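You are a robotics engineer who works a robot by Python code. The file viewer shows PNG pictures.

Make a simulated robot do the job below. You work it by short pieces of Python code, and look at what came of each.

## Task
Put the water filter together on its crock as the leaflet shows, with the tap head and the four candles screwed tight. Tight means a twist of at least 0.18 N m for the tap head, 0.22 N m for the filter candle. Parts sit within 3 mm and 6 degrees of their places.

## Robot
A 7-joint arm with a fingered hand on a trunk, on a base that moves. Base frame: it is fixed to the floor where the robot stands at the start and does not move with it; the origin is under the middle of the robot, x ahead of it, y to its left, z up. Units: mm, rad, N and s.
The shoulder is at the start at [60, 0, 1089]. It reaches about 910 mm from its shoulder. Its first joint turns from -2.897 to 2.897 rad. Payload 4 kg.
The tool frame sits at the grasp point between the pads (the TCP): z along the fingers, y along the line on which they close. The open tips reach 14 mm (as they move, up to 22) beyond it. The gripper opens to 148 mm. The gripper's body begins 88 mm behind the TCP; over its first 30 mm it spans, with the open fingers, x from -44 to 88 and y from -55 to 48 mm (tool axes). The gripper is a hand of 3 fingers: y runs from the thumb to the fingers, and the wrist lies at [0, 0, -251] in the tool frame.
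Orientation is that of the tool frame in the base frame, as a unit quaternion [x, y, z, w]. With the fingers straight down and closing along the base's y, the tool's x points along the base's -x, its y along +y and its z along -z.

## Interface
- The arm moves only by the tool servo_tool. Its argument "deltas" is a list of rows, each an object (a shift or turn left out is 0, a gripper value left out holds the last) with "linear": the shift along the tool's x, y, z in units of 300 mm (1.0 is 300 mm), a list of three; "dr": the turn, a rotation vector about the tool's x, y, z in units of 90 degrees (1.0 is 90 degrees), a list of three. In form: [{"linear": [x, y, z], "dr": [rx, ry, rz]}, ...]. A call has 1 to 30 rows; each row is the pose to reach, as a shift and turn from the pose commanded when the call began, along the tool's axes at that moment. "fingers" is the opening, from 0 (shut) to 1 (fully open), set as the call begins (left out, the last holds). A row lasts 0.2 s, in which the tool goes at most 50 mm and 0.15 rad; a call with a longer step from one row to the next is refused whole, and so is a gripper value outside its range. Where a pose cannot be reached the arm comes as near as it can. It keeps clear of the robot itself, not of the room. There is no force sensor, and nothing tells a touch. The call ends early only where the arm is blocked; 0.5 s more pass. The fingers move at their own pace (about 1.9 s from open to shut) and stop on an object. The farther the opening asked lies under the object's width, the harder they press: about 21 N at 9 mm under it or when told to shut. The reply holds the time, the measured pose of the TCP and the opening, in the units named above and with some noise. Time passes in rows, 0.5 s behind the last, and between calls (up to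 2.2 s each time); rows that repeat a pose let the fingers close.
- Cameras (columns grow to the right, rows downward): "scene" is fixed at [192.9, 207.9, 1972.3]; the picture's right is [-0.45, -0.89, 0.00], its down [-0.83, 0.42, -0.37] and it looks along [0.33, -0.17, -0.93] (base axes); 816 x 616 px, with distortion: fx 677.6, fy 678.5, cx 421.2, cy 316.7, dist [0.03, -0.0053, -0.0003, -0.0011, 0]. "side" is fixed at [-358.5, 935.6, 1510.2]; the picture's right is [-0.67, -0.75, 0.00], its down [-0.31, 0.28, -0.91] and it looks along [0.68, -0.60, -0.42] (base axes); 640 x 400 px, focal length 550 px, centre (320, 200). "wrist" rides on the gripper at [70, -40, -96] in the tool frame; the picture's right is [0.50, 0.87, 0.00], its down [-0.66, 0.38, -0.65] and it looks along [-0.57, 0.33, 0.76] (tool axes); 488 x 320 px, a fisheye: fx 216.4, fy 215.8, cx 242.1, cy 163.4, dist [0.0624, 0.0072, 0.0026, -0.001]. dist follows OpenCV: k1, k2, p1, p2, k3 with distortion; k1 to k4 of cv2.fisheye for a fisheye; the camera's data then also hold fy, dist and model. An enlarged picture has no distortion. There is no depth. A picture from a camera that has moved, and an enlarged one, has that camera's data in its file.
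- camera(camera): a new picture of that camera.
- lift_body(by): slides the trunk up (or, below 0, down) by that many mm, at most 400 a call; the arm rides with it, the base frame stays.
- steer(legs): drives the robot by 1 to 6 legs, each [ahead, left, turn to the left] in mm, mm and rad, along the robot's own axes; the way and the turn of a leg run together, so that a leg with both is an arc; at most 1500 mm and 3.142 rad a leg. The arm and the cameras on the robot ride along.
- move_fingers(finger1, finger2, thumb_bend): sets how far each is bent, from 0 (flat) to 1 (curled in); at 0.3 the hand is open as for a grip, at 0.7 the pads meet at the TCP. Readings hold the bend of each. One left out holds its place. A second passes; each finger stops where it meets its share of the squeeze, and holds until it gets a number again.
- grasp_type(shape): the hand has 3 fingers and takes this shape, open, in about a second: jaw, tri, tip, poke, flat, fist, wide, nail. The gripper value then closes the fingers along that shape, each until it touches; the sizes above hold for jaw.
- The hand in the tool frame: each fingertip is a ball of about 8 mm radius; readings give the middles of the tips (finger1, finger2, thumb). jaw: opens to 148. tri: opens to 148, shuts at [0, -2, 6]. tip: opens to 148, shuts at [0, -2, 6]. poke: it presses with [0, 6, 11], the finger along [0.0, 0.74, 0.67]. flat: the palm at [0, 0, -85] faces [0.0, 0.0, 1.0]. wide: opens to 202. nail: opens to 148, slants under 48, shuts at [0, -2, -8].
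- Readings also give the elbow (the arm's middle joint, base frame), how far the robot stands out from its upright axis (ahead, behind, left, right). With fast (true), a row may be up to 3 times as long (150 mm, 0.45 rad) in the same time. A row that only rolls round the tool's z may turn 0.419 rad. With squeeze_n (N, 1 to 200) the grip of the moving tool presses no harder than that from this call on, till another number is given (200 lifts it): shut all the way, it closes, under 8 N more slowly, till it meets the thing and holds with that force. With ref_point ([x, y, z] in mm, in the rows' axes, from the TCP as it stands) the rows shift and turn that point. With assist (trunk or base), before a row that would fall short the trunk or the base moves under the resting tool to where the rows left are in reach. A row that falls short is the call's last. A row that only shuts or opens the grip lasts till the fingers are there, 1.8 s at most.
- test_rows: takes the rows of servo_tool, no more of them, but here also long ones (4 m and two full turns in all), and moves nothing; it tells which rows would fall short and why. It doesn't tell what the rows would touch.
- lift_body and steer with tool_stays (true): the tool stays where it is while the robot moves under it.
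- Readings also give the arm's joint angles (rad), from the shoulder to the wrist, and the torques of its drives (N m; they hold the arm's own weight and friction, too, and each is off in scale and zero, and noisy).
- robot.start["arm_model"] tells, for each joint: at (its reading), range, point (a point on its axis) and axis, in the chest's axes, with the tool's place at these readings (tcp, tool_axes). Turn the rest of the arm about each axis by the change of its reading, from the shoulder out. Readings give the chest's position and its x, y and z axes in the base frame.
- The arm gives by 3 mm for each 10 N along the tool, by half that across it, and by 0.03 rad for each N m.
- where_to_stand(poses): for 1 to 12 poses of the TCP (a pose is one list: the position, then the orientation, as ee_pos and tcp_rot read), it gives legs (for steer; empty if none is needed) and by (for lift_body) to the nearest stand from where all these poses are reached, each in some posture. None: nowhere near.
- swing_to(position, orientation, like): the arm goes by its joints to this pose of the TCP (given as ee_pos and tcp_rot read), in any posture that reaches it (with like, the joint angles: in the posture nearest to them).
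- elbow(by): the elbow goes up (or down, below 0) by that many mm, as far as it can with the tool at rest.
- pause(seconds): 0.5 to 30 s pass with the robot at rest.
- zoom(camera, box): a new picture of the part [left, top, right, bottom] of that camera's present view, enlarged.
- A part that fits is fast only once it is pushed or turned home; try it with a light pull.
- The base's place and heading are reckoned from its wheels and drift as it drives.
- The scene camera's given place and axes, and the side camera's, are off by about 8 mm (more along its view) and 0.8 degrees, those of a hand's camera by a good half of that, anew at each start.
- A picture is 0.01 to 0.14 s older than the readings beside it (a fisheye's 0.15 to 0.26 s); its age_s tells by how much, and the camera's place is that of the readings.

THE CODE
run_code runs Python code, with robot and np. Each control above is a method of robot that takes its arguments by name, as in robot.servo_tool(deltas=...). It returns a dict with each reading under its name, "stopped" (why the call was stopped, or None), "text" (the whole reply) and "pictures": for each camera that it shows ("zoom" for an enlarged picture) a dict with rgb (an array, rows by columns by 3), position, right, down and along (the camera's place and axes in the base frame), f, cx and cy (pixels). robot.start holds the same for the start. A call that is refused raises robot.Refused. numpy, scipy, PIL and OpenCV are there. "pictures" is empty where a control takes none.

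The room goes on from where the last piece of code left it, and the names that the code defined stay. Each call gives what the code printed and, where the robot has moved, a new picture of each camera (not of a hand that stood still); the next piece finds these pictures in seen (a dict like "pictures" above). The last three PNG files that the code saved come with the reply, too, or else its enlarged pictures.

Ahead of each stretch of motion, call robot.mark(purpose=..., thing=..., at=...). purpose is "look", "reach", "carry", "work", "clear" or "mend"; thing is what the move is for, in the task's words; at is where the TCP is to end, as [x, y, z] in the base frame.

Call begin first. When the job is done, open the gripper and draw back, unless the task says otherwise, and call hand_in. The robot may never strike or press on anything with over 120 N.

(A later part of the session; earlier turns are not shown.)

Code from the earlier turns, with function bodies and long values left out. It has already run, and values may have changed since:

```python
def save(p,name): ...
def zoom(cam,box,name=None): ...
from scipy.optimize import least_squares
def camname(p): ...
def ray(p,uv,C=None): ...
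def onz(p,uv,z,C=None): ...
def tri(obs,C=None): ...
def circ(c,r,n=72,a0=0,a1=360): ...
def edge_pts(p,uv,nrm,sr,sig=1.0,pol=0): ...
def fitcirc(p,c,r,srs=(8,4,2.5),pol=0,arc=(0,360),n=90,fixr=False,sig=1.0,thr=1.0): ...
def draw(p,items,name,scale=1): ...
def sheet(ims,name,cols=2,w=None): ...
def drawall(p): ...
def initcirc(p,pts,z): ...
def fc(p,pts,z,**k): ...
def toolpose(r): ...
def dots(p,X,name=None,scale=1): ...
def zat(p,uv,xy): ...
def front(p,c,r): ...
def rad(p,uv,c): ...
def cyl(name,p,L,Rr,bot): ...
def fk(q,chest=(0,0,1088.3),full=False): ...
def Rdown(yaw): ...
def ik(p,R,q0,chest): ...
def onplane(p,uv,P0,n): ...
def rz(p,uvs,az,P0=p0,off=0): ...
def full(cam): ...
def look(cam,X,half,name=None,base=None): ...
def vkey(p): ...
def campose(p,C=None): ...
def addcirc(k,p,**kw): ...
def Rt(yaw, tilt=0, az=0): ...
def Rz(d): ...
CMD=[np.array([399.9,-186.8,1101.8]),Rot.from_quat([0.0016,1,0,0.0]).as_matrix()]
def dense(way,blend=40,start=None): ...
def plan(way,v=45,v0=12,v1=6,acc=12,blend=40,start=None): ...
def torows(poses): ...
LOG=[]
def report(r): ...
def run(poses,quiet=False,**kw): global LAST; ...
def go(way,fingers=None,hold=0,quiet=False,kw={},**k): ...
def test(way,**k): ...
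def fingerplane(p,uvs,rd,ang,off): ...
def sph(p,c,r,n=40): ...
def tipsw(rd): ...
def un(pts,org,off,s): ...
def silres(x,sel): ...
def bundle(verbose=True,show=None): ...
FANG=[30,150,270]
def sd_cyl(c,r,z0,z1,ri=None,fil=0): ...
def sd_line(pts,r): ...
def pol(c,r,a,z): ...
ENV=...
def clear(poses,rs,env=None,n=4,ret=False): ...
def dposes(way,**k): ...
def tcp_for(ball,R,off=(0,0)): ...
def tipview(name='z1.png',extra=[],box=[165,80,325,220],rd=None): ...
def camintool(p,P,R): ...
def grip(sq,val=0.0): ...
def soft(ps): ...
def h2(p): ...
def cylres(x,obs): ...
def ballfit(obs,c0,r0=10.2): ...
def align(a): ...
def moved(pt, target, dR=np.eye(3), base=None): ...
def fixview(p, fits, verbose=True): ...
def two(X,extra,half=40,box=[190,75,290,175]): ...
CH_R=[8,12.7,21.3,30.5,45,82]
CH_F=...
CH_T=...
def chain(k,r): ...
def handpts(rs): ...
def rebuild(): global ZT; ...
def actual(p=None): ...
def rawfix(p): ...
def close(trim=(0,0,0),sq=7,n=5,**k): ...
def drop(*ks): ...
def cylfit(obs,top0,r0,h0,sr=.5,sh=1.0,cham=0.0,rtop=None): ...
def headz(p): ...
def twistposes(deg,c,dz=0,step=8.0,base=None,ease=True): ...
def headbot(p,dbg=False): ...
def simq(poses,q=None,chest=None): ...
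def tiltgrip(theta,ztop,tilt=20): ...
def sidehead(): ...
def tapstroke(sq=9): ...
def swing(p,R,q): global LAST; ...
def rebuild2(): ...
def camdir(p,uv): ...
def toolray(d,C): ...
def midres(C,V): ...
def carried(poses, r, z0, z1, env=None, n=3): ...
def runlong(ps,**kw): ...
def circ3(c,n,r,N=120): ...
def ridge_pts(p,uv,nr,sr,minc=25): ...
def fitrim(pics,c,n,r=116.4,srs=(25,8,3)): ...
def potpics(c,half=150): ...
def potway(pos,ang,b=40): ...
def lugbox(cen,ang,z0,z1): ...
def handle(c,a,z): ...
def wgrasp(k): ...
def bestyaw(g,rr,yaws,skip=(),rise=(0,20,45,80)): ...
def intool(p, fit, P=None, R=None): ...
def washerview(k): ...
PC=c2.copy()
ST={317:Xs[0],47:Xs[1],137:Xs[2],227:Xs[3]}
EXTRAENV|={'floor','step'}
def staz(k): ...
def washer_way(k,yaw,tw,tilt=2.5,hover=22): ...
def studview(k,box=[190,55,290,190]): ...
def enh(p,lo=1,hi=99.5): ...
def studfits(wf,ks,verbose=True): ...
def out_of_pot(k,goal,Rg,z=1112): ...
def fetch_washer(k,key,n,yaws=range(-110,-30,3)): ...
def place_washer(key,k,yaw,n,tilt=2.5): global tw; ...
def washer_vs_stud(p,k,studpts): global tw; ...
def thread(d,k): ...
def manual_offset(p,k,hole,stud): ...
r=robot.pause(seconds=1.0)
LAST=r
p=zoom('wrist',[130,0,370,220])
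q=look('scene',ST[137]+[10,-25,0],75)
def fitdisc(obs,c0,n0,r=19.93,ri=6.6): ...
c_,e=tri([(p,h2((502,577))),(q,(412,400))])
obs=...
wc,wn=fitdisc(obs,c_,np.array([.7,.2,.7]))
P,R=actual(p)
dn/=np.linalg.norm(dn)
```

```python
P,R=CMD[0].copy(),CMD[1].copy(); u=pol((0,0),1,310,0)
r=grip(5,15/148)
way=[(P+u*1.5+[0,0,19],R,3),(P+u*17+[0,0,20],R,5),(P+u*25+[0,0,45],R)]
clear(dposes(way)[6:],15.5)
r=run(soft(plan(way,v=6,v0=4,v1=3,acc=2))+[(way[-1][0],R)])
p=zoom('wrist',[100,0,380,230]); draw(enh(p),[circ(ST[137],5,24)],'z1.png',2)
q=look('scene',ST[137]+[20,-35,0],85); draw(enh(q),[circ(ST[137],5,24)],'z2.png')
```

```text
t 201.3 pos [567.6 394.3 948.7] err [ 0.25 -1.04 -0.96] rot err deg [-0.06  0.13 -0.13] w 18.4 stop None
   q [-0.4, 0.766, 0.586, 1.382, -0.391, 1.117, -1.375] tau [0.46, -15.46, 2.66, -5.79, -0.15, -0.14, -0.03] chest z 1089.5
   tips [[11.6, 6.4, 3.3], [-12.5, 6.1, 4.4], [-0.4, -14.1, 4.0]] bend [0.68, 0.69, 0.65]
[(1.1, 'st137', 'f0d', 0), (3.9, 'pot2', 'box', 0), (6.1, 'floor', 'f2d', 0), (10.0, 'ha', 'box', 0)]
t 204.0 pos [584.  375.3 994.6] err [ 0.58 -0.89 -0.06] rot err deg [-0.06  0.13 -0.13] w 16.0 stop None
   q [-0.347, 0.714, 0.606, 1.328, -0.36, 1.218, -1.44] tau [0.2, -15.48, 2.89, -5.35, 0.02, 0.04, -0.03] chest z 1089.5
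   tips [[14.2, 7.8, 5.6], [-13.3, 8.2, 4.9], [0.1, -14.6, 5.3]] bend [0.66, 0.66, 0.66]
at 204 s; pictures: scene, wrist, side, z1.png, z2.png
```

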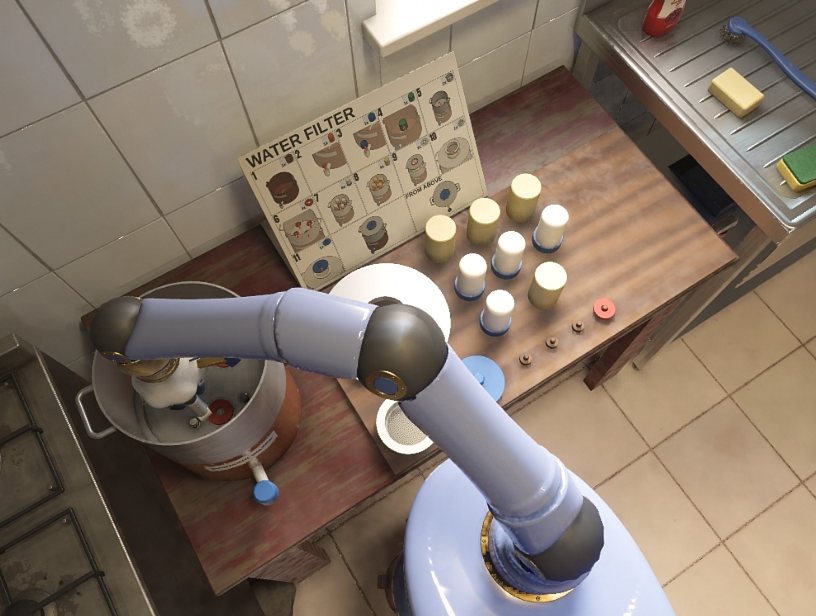

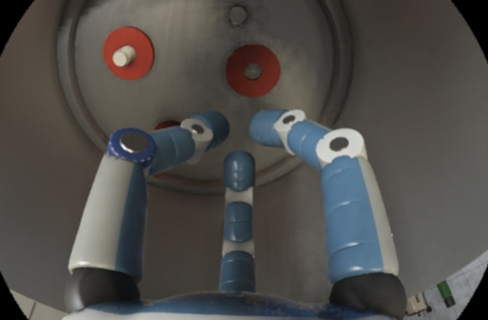

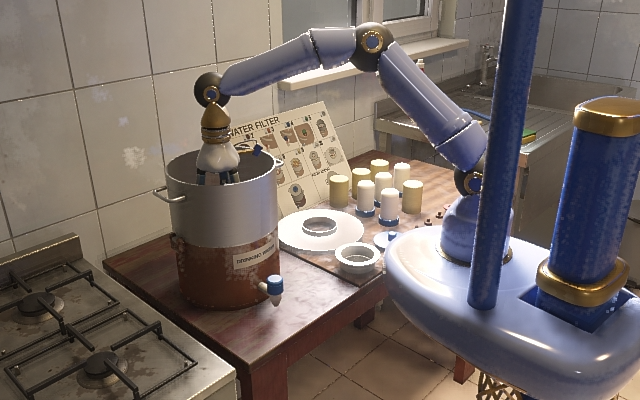

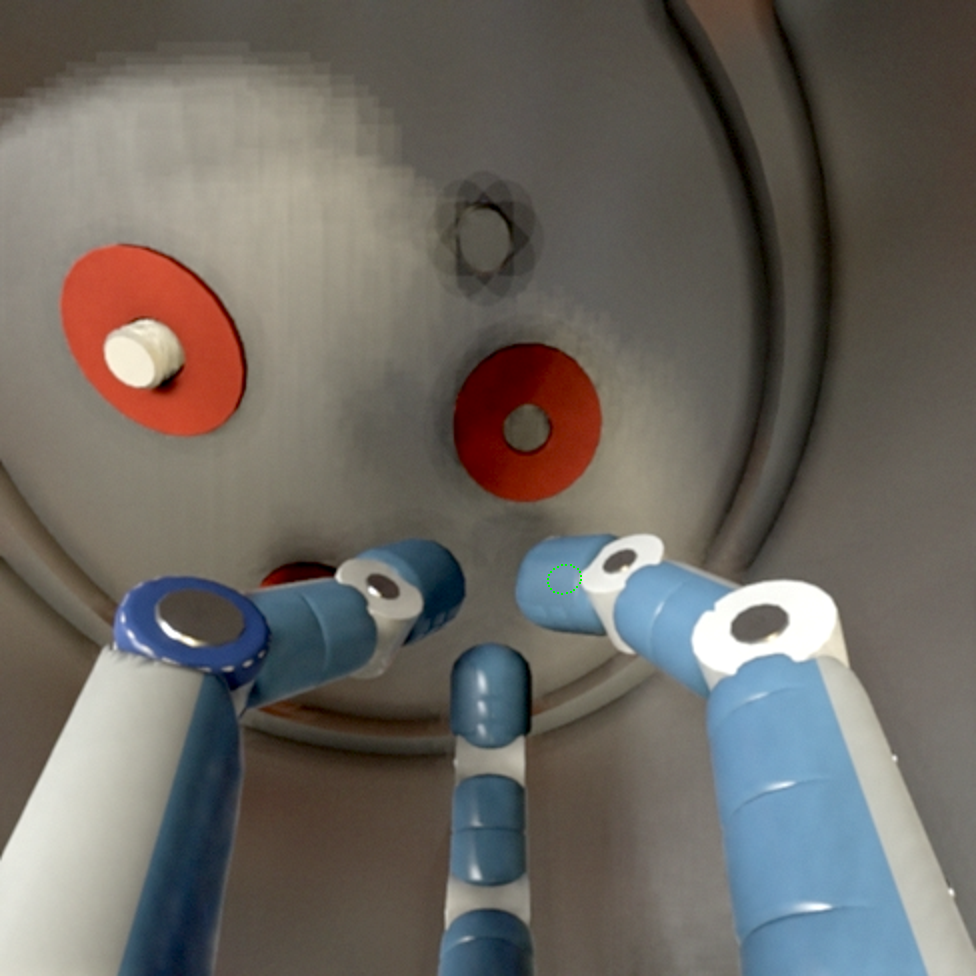

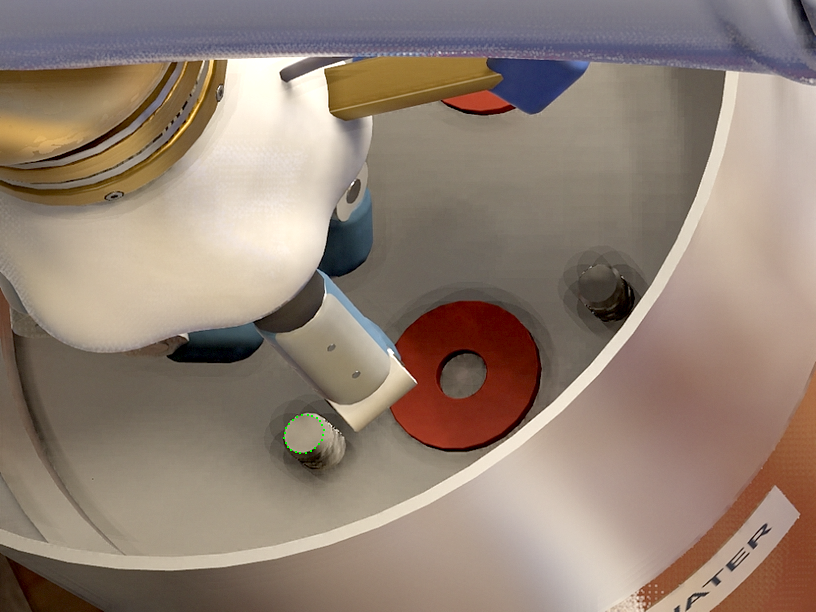

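```python
f=fitcirc(q,onz(q,(464,374),932),19.93,srs=(8,4,2.5)); print('scene',f['c'],f['r']); WL=f['c'].copy()
g=fitcirc(p,onz(p,h2((527,424)),932),19.93,srs=(8,4,2.5)); print('wrist',g['c'],g['r'])
f=fitcirc(enh(q),ST[137],4.9,srs=(4,3,2),n=40,fixr=True); print('stud137 by scene',f['c']-ST[137])
Rn=Rdown(91); ctr=np.array([PC[0],PC[1],992.])
clear([(ctr,Rn)],82,n=3)
r=go([(ctr,Rn)],v=40,v0=10,v1=8,acc=12,quiet=True)
r=robot.grasp_type(shape='nail'); LAST=r; report(r)
r=go([(np.array([WL[0],WL[1],975.]),Rn)],fingers=50/148,v=12,v0=3,v1=1,acc=2,hold=2)
p=zoom('wrist',[150,30,330,210]); draw(enh(p),[(sph(p,c,8),(255,0,0)) for c in tipsw(r)]+[circ(WL,19.9,40)],'z1.png',2)
q=look('scene',WL+[0,0,30],85); draw(enh(q),[],'z2.png')
```

```text
scene [565.95 354.51 932.  ] 20.289139660025036
wrist [567.91 353.81 932.  ] 20.294604688033555
stud137 by scene [0.28 0.12 0.  ]
[(20.5, 'pot2', 'f1d', 0), (37.1, 'st227', 'f0d', 0), (38.1, 'st137', 'f1d', 0)]
t 207.0 pos [606.4 356.1 991.2] err [-1.5  1.  -0.8] rot err deg [-0.08 -0.08 -0.27] w 138.0 stop None
   q [-0.246, 0.764, 0.737, 1.312, -0.511, 1.257, -2.159] tau [0.1, -15.44, 3.35, -5.28, -0.06, 0.05, 0.01] chest z 1089.5
   tips [[65.6, 37.9, 8.5], [-66.8, 39.3, 8.6], [0.4, -77.9, 6.5]] bend [0.33, 0.32, 0.33]
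t 209.6 pos [566.2 354.2 975.1] err [ 0.25 -0.31  0.1 ] rot err deg [-0.08  0.08 -0.27] w 50.1 stop None
   q [-0.234, 0.695, 0.75, 1.501, -0.499, 1.147, -2.082] tau [0.1, -14.24, 3.31, -5.3, -0.08, 0.02, 0.0] chest z 1089.5
   tips [[27.7, 16.0, -7.2], [-28.3, 16.4, -6.9], [0.6, -33.3, -6.5]] bend [0.6, 0.6, 0.49]
at 210 s; pictures: scene, wrist, side, z1.png, z2.png
```

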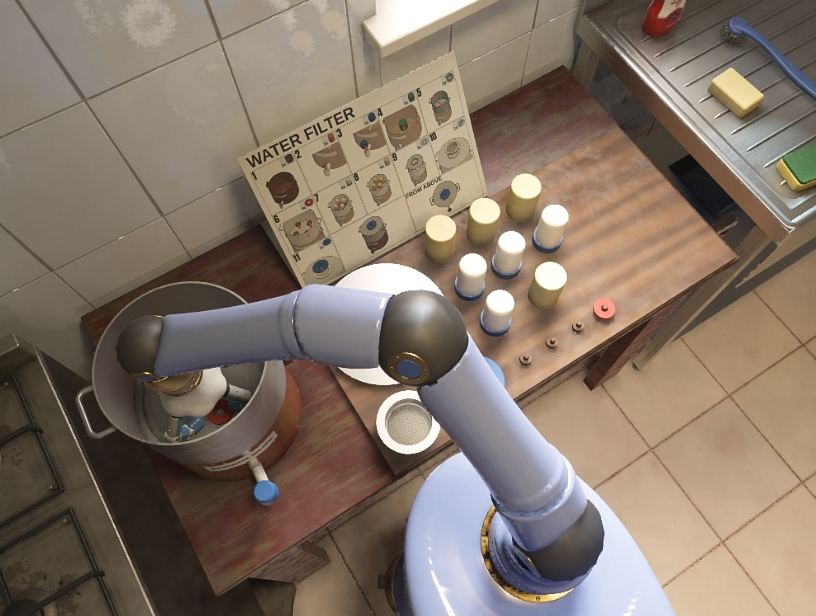

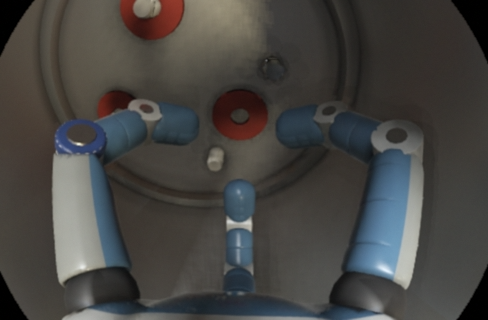

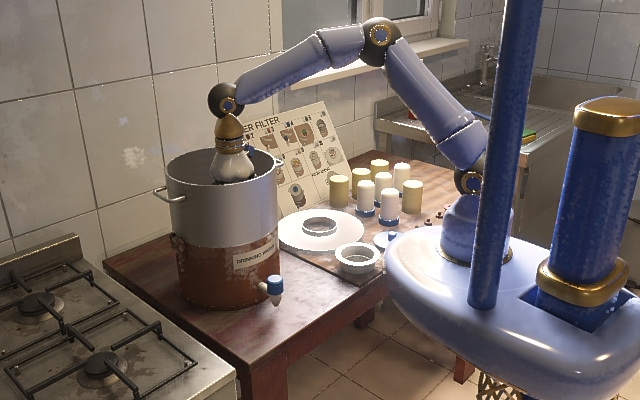

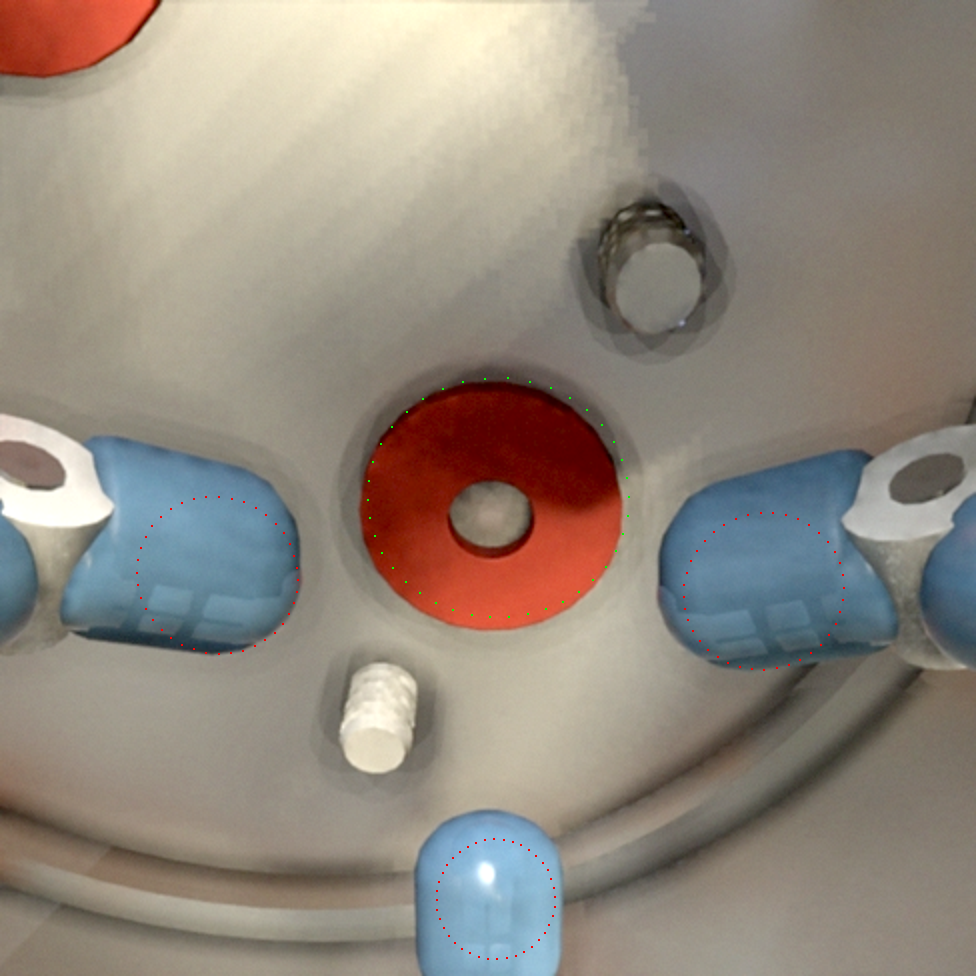

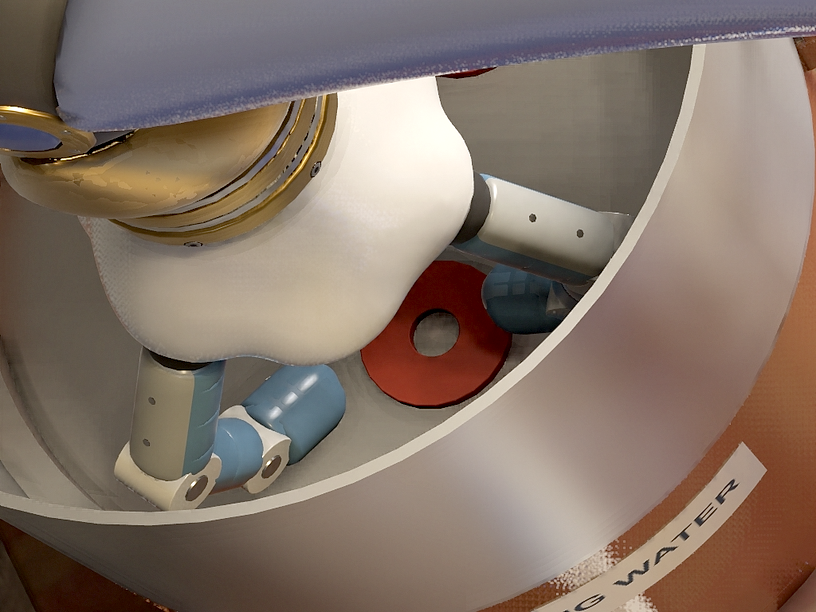

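```python
g=fitcirc(p,onz(p,h2((491,507)),932),20.2,srs=(6,4,2.5)); P,R=actual(p); t=R.T@(g['c']-P); print('washer in tool',t,g['r'])
d=g['c']-P; d[2]=0
P,R=CMD[0].copy(),CMD[1].copy()
r=run(soft(plan([(P+d+[0,0,-15],R,5),(np.r_[(P+d)[:2],933.0],R)],v=9,v0=4,v1=1.2,acc=2)))
p=zoom('wrist',[160,70,320,230]); draw(enh(p),[(sph(p,c,8),(255,0,0)) for c in tipsw(r)],'z1.png',2)
```

```text
washer in tool [-0.22 -0.37 43.91] 20.65359726658178
t 211.5 pos [566.6 355.5 935.3] err [0.32 0.85 2.3 ] rot err deg [-0.08  0.08 -0.27] w 49.6 stop None
   q [-0.25, 0.745, 0.719, 1.546, -0.538, 1.058, -2.051] tau [-0.33, -12.85, 2.77, -4.31, -0.17, -0.18, 0.03] chest z 1089.5
   tips [[29.1, 15.8, -7.1], [-28.3, 16.4, -6.9], [0.6, -33.3, -6.5]] bend [0.6, 0.6, 0.49]
at 212 s; pictures: scene, wrist, side, z1.png
```

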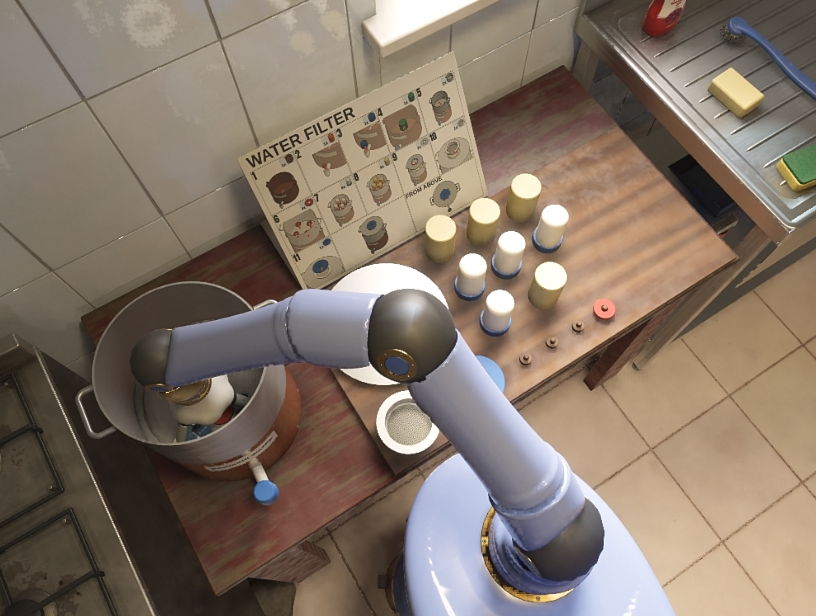

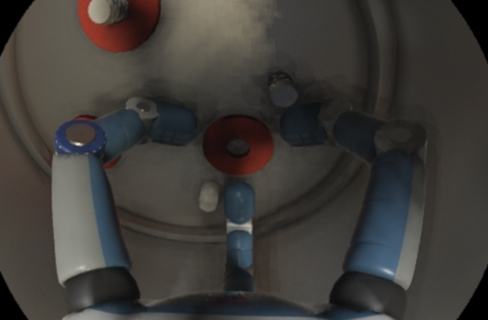

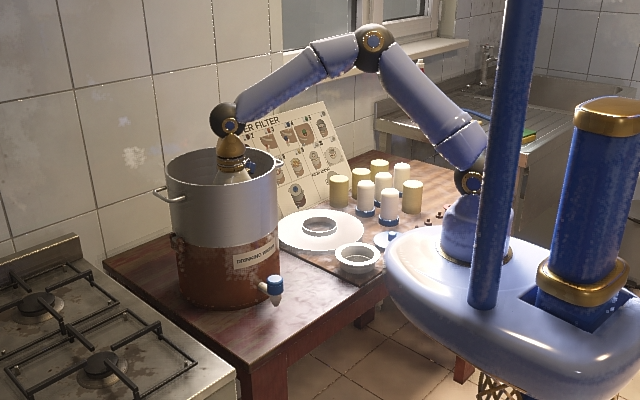

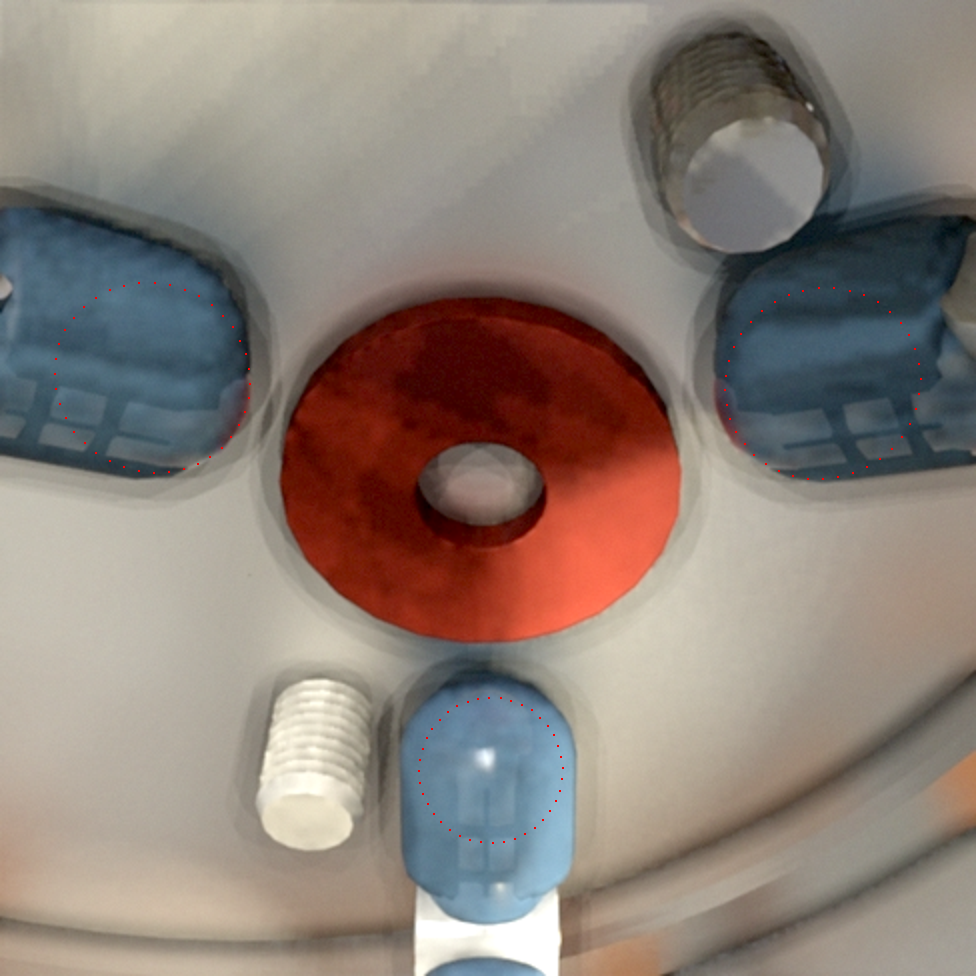

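```python
r=grip(5)
p=zoom('wrist',[160,70,320,230]); draw(enh(p),[(sph(p,c,8),(255,0,0)) for c in tipsw(r)],'z2.png',1)
P,R=CMD[0].copy(),CMD[1].copy()
if 28<r['width']<46:
    r=run([(P+[0,0,z],R) for z in (4,11,19,26,30.5,31)])
p=zoom('wrist',[160,70,320,230]); draw(enh(p),[(sph(p,c,8),(255,0,0)) for c in tipsw(r)],'z1.png',2)
```

```text
t 212.3 pos [565.1 354.4 933.9] err [-1.18 -0.25  0.9 ] rot err deg [-0.08 -0.08 -0.27] w 34.3 stop None
   q [-0.25, 0.745, 0.717, 1.55, -0.539, 1.054, -2.051] tau [0.35, -13.54, 3.28, -3.96, 0.13, 0.27, 0.01] chest z 1089.5
   tips [[20.6, 12.1, -7.7], [-22.3, 13.0, -7.9], [0.1, -25.4, -8.5]] bend [0.66, 0.65, 0.55]
t 213.7 pos [564.8 354.9 964.1] err [-1.48  0.25  0.1 ] rot err deg [-0.08 -0.08 -0.27] w 32.7 stop None
   q [-0.237, 0.707, 0.74, 1.518, -0.51, 1.117, -2.073] tau [0.18, -13.88, 3.36, -5.37, -0.02, 0.09, -0.04] chest z 1089.5
   tips [[20.6, 12.1, -7.7], [-22.5, 12.1, -7.8], [0.1, -25.4, -8.5]] bend [0.67, 0.66, 0.54]
at 214 s; pictures: scene, wrist, side, z2.png, z1.png
```

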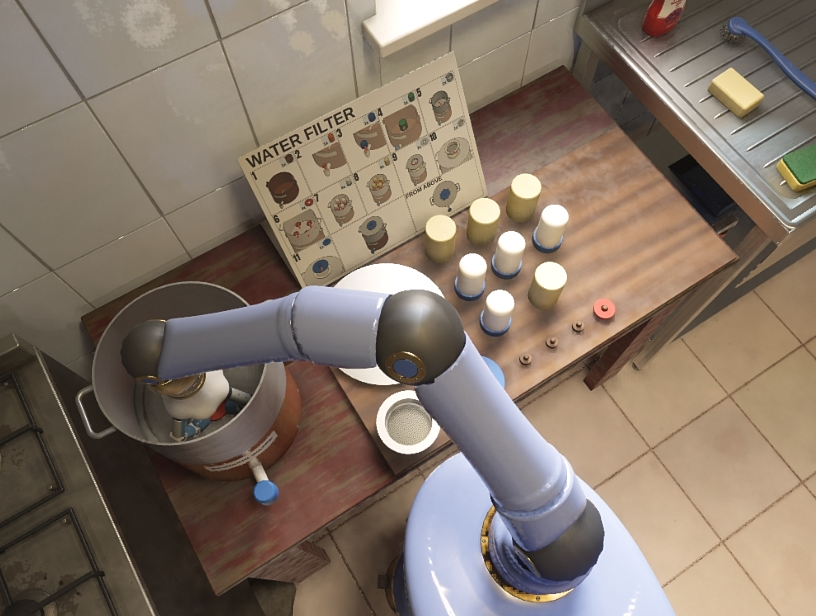

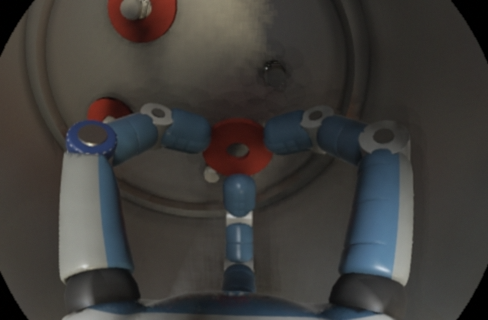

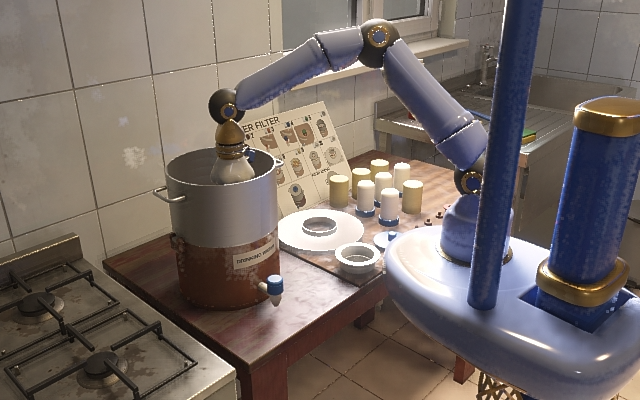

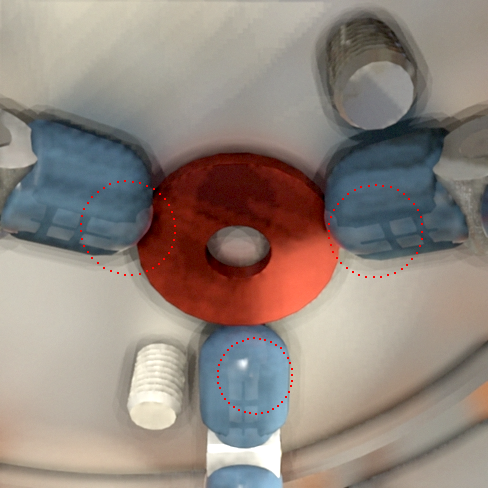

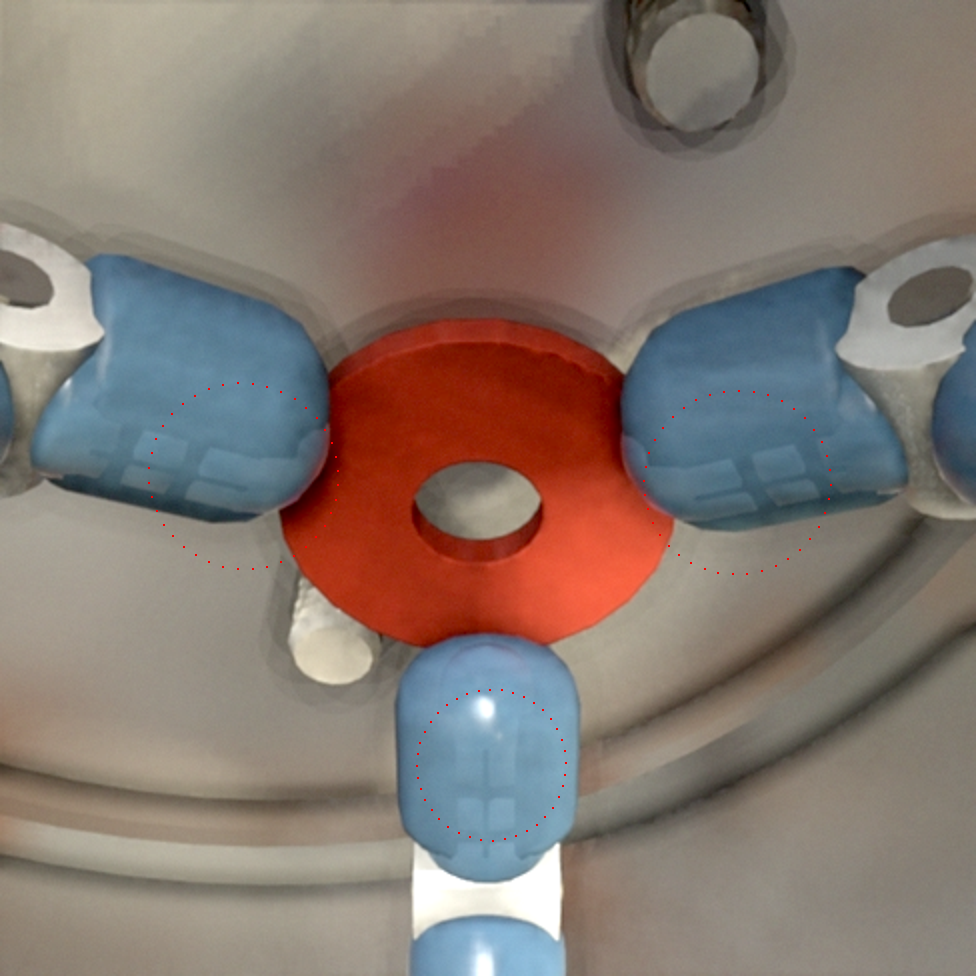

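```python
import inspect
print(list(ENV), EXTRAENV)
p=zoom('wrist',[170,60,320,210],'z1.png')
p2=full('wrist'); save(p2,'z2.png')
```

```text
['tray', 'crock', 'cap', 'knob', 'strainer', 'lid', 'tap', 'pipe', 'sl1', 'sl2', 'sl3', 'sl4', 'w4', 'c1', 'c2', 'c3', 'c4', 'headon', 'green_in', 'forks', 'leaflet', 'pot2', 'ha', 'hb', 'floor', 'step', 'st317', 'st47', 'st137', 'st227', 'pin1', 'pin2', 'pin3'] {'pin2', 'forks', 'st227', 'hb', 'floor', 'ha', 'st317', 'pin1', 'green_in', 'headon', 'st137', 'step', 'pin3', 'st47', 'pot2', 'leaflet'}
at 214 s; pictures: z1.png, z2.png
```

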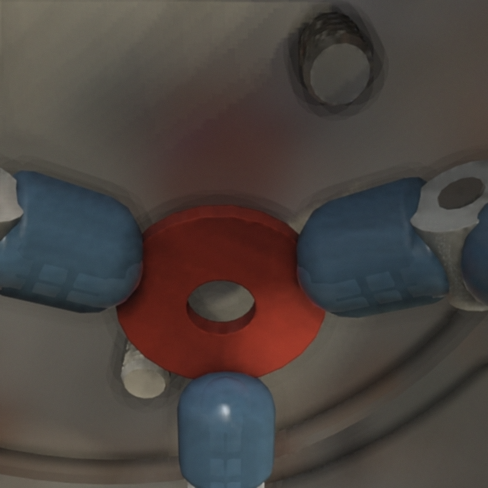

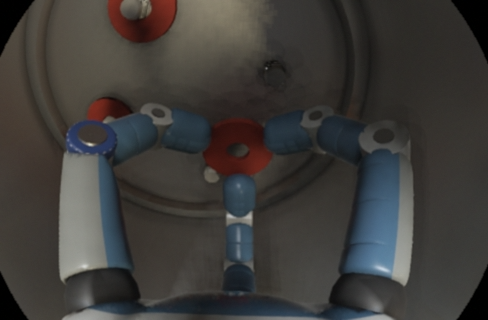

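```python
p=zoom('wrist',[195,105,280,190]); draw(enh(p),[],'z1.png',2)
print(LAST['text'])
P,R=actual(p); print(P,R)
```

```text
time_s: 213.7
ee_pos: [564.8, 354.9, 964.1]
tcp_rot: [0.712, -0.703, 0.001, 0.0]
width: 32.7
shape: nail
bend: [0.67, 0.66, 0.54]
fingertips: [[20.6, 12.1, -7.7], [-22.5, 12.1, -7.8], [0.1, -25.4, -8.5]]
joint angles: [-0.237, 0.707, 0.74, 1.518, -0.51, 1.117, -2.073]
joint torques: [0.18, -13.88, 3.36, -5.37, -0.02, 0.09, -0.04]
elbow: [407.8, 93.3, 1328.5]
joints allow a turn about the tool's z of: [6.109, -1.222]
trunk travel left (down, up): [-524.0, 66.0]
robot x, y, heading: [122.6, 10.8, -0.007]
stands out: [520.0, 315.0, 410.0, 278.0]
chest position: [119.6, 14.1, 1089.5]
chest axes: [[1.0, -0.0031, -0.0001], [0.0031, 1.0, -0.0001], [0.0001, 0.0001, 1.0]]
[566.01 355.06 962.69] [[ 0.01 -1.   -0.  ]
 [-1.   -0.01 -0.  ]
 [ 0.    0.   -1.  ]]
at 214 s; pictures: z1.png
```

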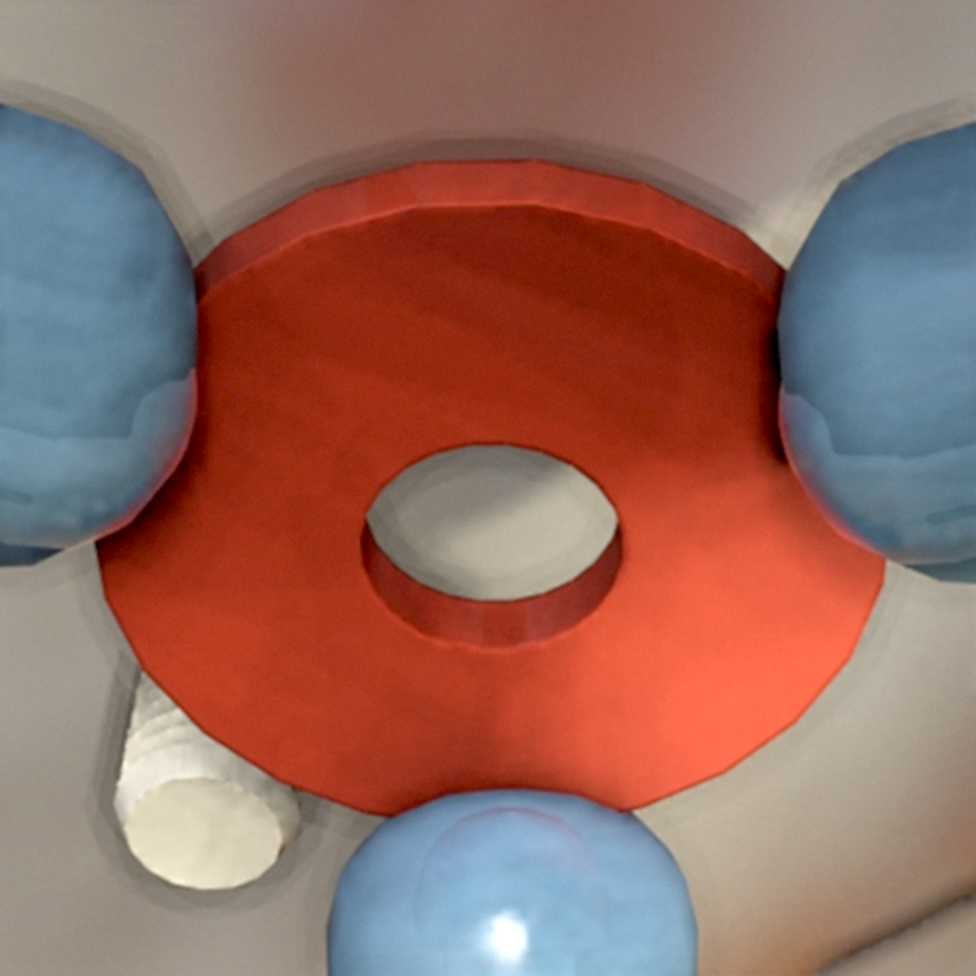

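```python
outer=[(200,304),(250,265),(310,233),(410,206),(530,205),(635,227),(735,268),(778,302),(97,545),(105,590),(145,671),(210,734),(280,778),(372,813),(640,808),(720,773),(797,720),(850,655),(885,570)]
inner=[(361,540),(375,495),(420,457),(490,441),(560,456),(607,495),(622,545),(606,597),(560,637),(495,650),(425,636),(378,597)]
P,R=actual(p)
c,n=fitdisc([(p,h2(outer),19.93),(p,h2(inner),6.6)],P,[0,0,1])
tw=R.T@(c-P); print(tw, R.T@n)
X=onz(p,h2([(122,830),(200,888),(283,835),(205,778),(150,872),(260,872),(140,797),(265,797)]),945.3); print(initcirc(p,h2([(122,830),(200,888),(283,835),(205,778),(150,872),(260,872),(140,797),(265,797)]),945.3), ST[137])
# joints seen in full picture
print(LAST['bend'])
```

```text
centre [566.75 355.97 961.07] normal [-0.02  0.02  1.  ] tilt 1.4 rms 0.09
[-0.9  -0.76  1.61] [-0.02  0.02 -1.  ]
(array([565.49, 396.15, 945.3 ]), 5.09899041471074) [565.05 394.47 945.3 ]
[0.67, 0.66, 0.54]
at 214 s; pictures: none, as the robot has not moved
```

```python
for l in LOG[-8:]:
    print(l[0].round(1), l[2]['width'], l[2].get('shape'), l[2]['bend'], l[2]['fingertips'])
pl=zoom('wrist',[50,70,210,230],'z1.png'); pr=zoom('wrist',[260,70,420,230],'z2.png')
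print(CH_R, CH_F, CH_T, FANG)
```

```text
[567.3 395.3 949.7] 24.1 jaw [0.68, 0.68, 0.64] [[13.1, 6.2, 2.4], [-11.2, 7.0, 2.6], [-0.4, -17.4, 3.7]]
[567.3 395.3 949.7] 18.4 jaw [0.68, 0.69, 0.65] [[11.6, 6.4, 3.3], [-12.5, 6.1, 4.4], [-0.4, -14.1, 4.0]]
[583.4 376.2 994.7] 16.0 jaw [0.66, 0.66, 0.66] [[14.2, 7.8, 5.6], [-13.3, 8.2, 4.9], [0.1, -14.6, 5.3]]
[607.9 355.1 992. ] 16.0 jaw [0.66, 0.66, 0.66] [[14.2, 7.8, 5.6], [-13.3, 8.2, 4.9], [0.1, -14.6, 5.3]]
[565.9 354.5 975. ] 50.1 nail [0.6, 0.6, 0.49] [[27.7, 16.0, -7.2], [-28.3, 16.4, -6.9], [0.6, -33.3, -6.5]]
[566.3 354.7 933. ] 49.6 nail [0.6, 0.6, 0.49] [[29.1, 15.8, -7.1], [-28.3, 16.4, -6.9], [0.6, -33.3, -6.5]]
[566.3 354.7 933. ] 34.3 nail [0.66, 0.65, 0.55] [[20.6, 12.1, -7.7], [-22.3, 13.0, -7.9], [0.1, -25.4, -8.5]]
[566.3 354.7 964. ] 32.7 nail [0.67, 0.66, 0.54] [[20.6, 12.1, -7.7], [-22.5, 12.1, -7.8], [0.1, -25.4, -8.5]]
[8, 12.7, 21.3, 30.5, 45, 82] {'J2': ([42, 45, 51, 55.5, 60.5, 67], [-35.5, -35.5, -37.5, -39.5, -42, -45]), 'J3': ([26, 30.5, 39, 47, 57, 78], [-5.5, -6, -7.5, -8.5, -10, -12.5]), 'T': ([11.3, 16, 24.6, 33.7, 48, 84], [10.8, 10.8, 10.6, 10.3, 9.5, 7])} {'J2': ([45, 48, 53, 57, 61.5, 67], [-38, -38.5, -40, -41, -43, -45]), 'J3': ([21, 25.5, 33.5, 42, 54, 78], [-10, -10.5, -12, -12.5, -12.5, -12.5]), 'T': ([11, 15.5, 24, 33, 47.5, 84], [10, 10, 10, 9.5, 9, 7])} [30, 150, 270]
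at 214 s; pictures: z1.png, z2.png
```

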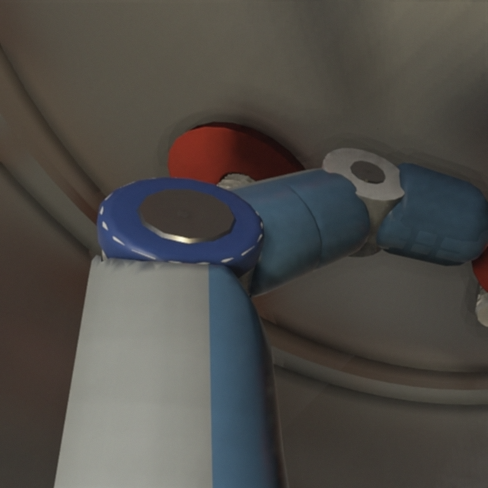

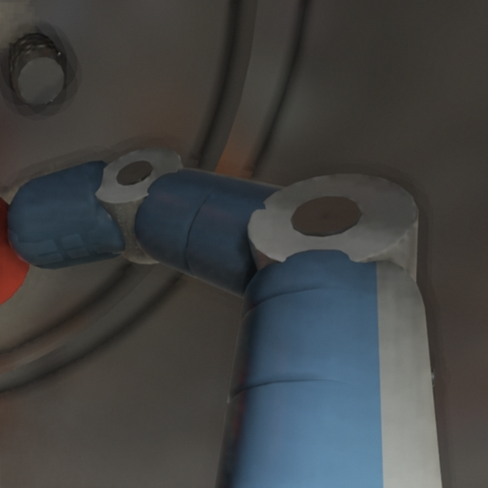

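```python
def jointrz(p,uv,ang,off):
    P,R=actual(p); o,d=ray(p,np.array([uv],float)); o=R.T@(o-P); d=(R.T@d.T).T[0]
    u=np.array([np.cos(np.radians(ang)),np.sin(np.radians(ang)),0]); nn=np.array([-u[1],u[0],0]); nn*=np.sign(o@nn)
    t=(off-o@nn)/(d@nn); X=o+t*d; return round(X@u,1),round(X[2],1)
for off in (8,9.5,11):
    print(off,'thumb J2',jointrz(pl,(187,214),270,off),'J3',jointrz(pl,(368,172),270,off),'f1 J2',jointrz(pr,(326,216),30,off),'J3',jointrz(pr,(134,173),30,off), 'outer edge', jointrz(pl,(98,230),270,off), jointrz(pr,(419,215),30,off))
```

```text
8 thumb J2 (np.float64(63.3), np.float64(-38.8)) J3 (np.float64(47.1), np.float64(-9.2)) f1 J2 (np.float64(62.6), np.float64(-38.8)) J3 (np.float64(44.7), np.float64(-9.3)) outer edge (np.float64(68.7), np.float64(-47.1)) (np.float64(69.8), np.float64(-44.3))
9.5 thumb J2 (np.float64(62.6), np.float64(-40.3)) J3 (np.float64(46.7), np.float64(-11.5)) f1 J2 (np.float64(62.0), np.float64(-40.3)) J3 (np.float64(44.5), np.float64(-11.7)) outer edge (np.float64(67.8), np.float64(-48.3)) (np.float64(69.0), np.float64(-45.7))
11 thumb J2 (np.float64(61.8), np.float64(-41.8)) J3 (np.float64(46.4), np.float64(-13.8)) f1 J2 (np.float64(61.3), np.float64(-41.9)) J3 (np.float64(44.3), np.float64(-14.0)) outer edge (np.float64(66.9), np.float64(-49.6)) (np.float64(68.1), np.float64(-47.1))
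at 214 s; pictures: none, as the robot has not moved
```

```python
SHAPE='jaw'
_chain_jaw=chain if chain.__name__=='chain' and 'SHAPE' not in inspect.getsource(chain) else _chain_jaw
def chain(k,r):
    if SHAPE=='jaw': return _chain_jaw(k,r)
    c=np.array([[39,-88],[62.3+(r-25)*.35,-40.3],[45.5+(r-25)*.8,-11.5],[r+3,-4]])
    u=np.array([np.cos(np.radians(FANG[k])),np.sin(np.radians(FANG[k]))])
    return np.c_[np.outer(c[:,0],u),c[:,1]]
SHAPE='nail'
Rk=Rt(47.4,5,317.4); S=ST[137]+[.4,1.2,0]; hov=S+[0,0,5+4]-Rk@tw
P,R=CMD[0].copy(),CMD[1].copy()
way=[((P*.5+hov*.5)+[5,0,3],Rt(58,3.5,317.4),12),(hov,Rk)]
print(hov); clear(dposes(way),25)
clear([(hov-[0,0,17],Rk)],25); clear([(hov-[0,0,17],Rk)],29)
ps=soft(plan(way,v=25,v0=8,v1=1.5,acc=9)); print(len(ps)); Q=simq(ps)
```

```text
[564.4  395.43 955.97]
[(2.1, 'pot2', 'f1p', 60), (12.2, 'ha', 'box', 60), (12.5, 'st137', 'f1d', 37), (18.7, 'floor', 'f2d', 60)]
[(1.7, 'floor', 'f2d', 0), (2.1, 'pot2', 'f1p', 0), (9.3, 'step', 'f1d', 0), (11.8, 'st137', 'f2d', 0)]
[(0.9, 'pot2', 'f1p', 0), (1.4, 'floor', 'f2d', 0), (7.6, 'step', 'f1d', 0), (13.4, 'ha', 'box', 0)]
14
q min [-0.37  0.71  0.59  1.38 -0.5   1.12 -2.05] 
q max [-0.24  0.76  0.73  1.51 -0.34  1.13 -1.41  0.  ] 
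max step [0.02 0.01 0.01 0.02 0.02 0.   0.07]
at 214 s; pictures: none, as the robot has not moved
```

```python
robot.mark(purpose='carry',thing='red washer 3',at=hov.round().tolist())
run(ps)
p=zoom('wrist',[212,122,266,176]); P,R=actual(p); w=P+R@tw
draw(enh(p),[circ(ST[137],5,24),(circ3(w,-R[:,2],6.55,40),(0,255,255))],'z1.png',2); print('washer - stud',w-ST[137])
```

```text
t 216.7 pos [564.7 393.9 955.7] err [ 0.3  -1.53 -0.27] rot err deg [-0.02 -0.21  0.29] w 32.7 stop None
   q [-0.374, 0.752, 0.595, 1.393, -0.344, 1.112, -1.415] tau [0.15, -15.94, 3.02, -5.13, 0.04, -0.05, -0.01] chest z 1089.5
   tips [[19.9, 10.7, -9.4], [-20.6, 11.3, -8.0], [0.1, -25.4, -8.5]] bend [0.67, 0.66, 0.54]
washer - stud [0.63 1.39 9.05]
at 217 s; pictures: scene, wrist, side, z1.png
```

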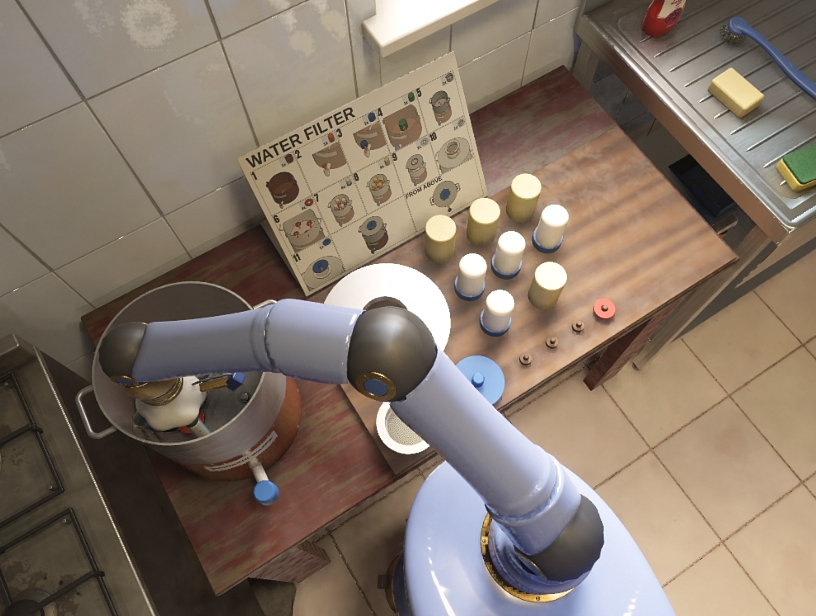

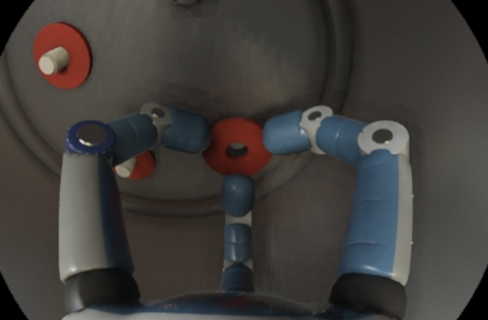

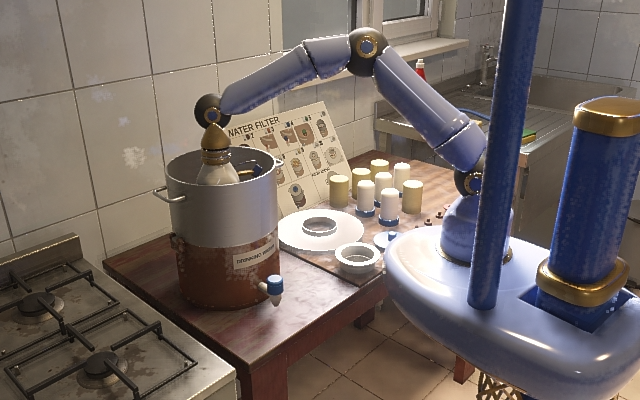

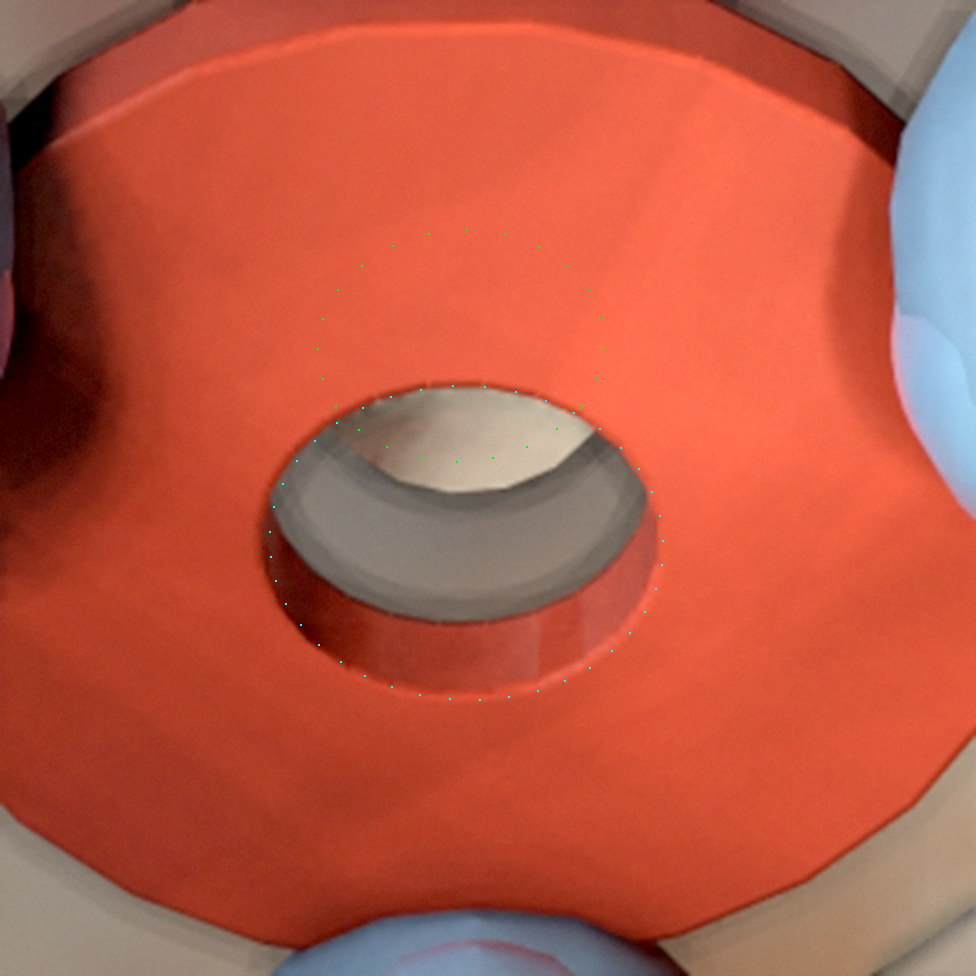

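```python
d=manual_offset(p,137,[(262,540),(275,487),(345,415),(462,385),(580,410),(645,485),(660,545),(600,655),(465,697),(325,650)],[(335,428),(380,468),(415,484),(455,492),(505,488),(555,468),(596,432)])
```

```text
hole r 6.68 stud seen at [-0.03  1.46] res [ 0.   -0.06 -0.01  0.05  0.05 -0.   -0.06] move [-0.51 -0.03 -5.06]
at 217 s; pictures: none, as the robot has not moved
```

```python
P,R=CMD[0].copy(),CMD[1].copy(); l=np.array([d[0],d[1],0])
rows=[(P+l*.8+[0,0,-1.5],R)]+[(P+l+[0,0,z],R) for z in (-3.5,-6,-8.5,-11.5,-14.5,-17,-18,-18.4)]
run(rows); p=zoom('wrist',[195,100,280,185]); draw(enh(p),[],'z1.png',1)
```

```text
t 218.6 pos [564.6 395.1 937.5] err [ 0.72 -0.3  -0.07] rot err deg [ 0.01 -0.3  -0.23] w 32.7 stop None
   q [-0.379, 0.773, 0.585, 1.414, -0.354, 1.07, -1.403] tau [0.03, -15.48, 2.93, -4.99, 0.01, -0.04, 0.0] chest z 1089.5
   tips [[20.9, 10.9, -8.3], [-21.2, 10.0, -9.0], [-0.6, -26.3, -8.3]] bend [0.67, 0.67, 0.53]
at 219 s; pictures: scene, wrist, side, z1.png
```

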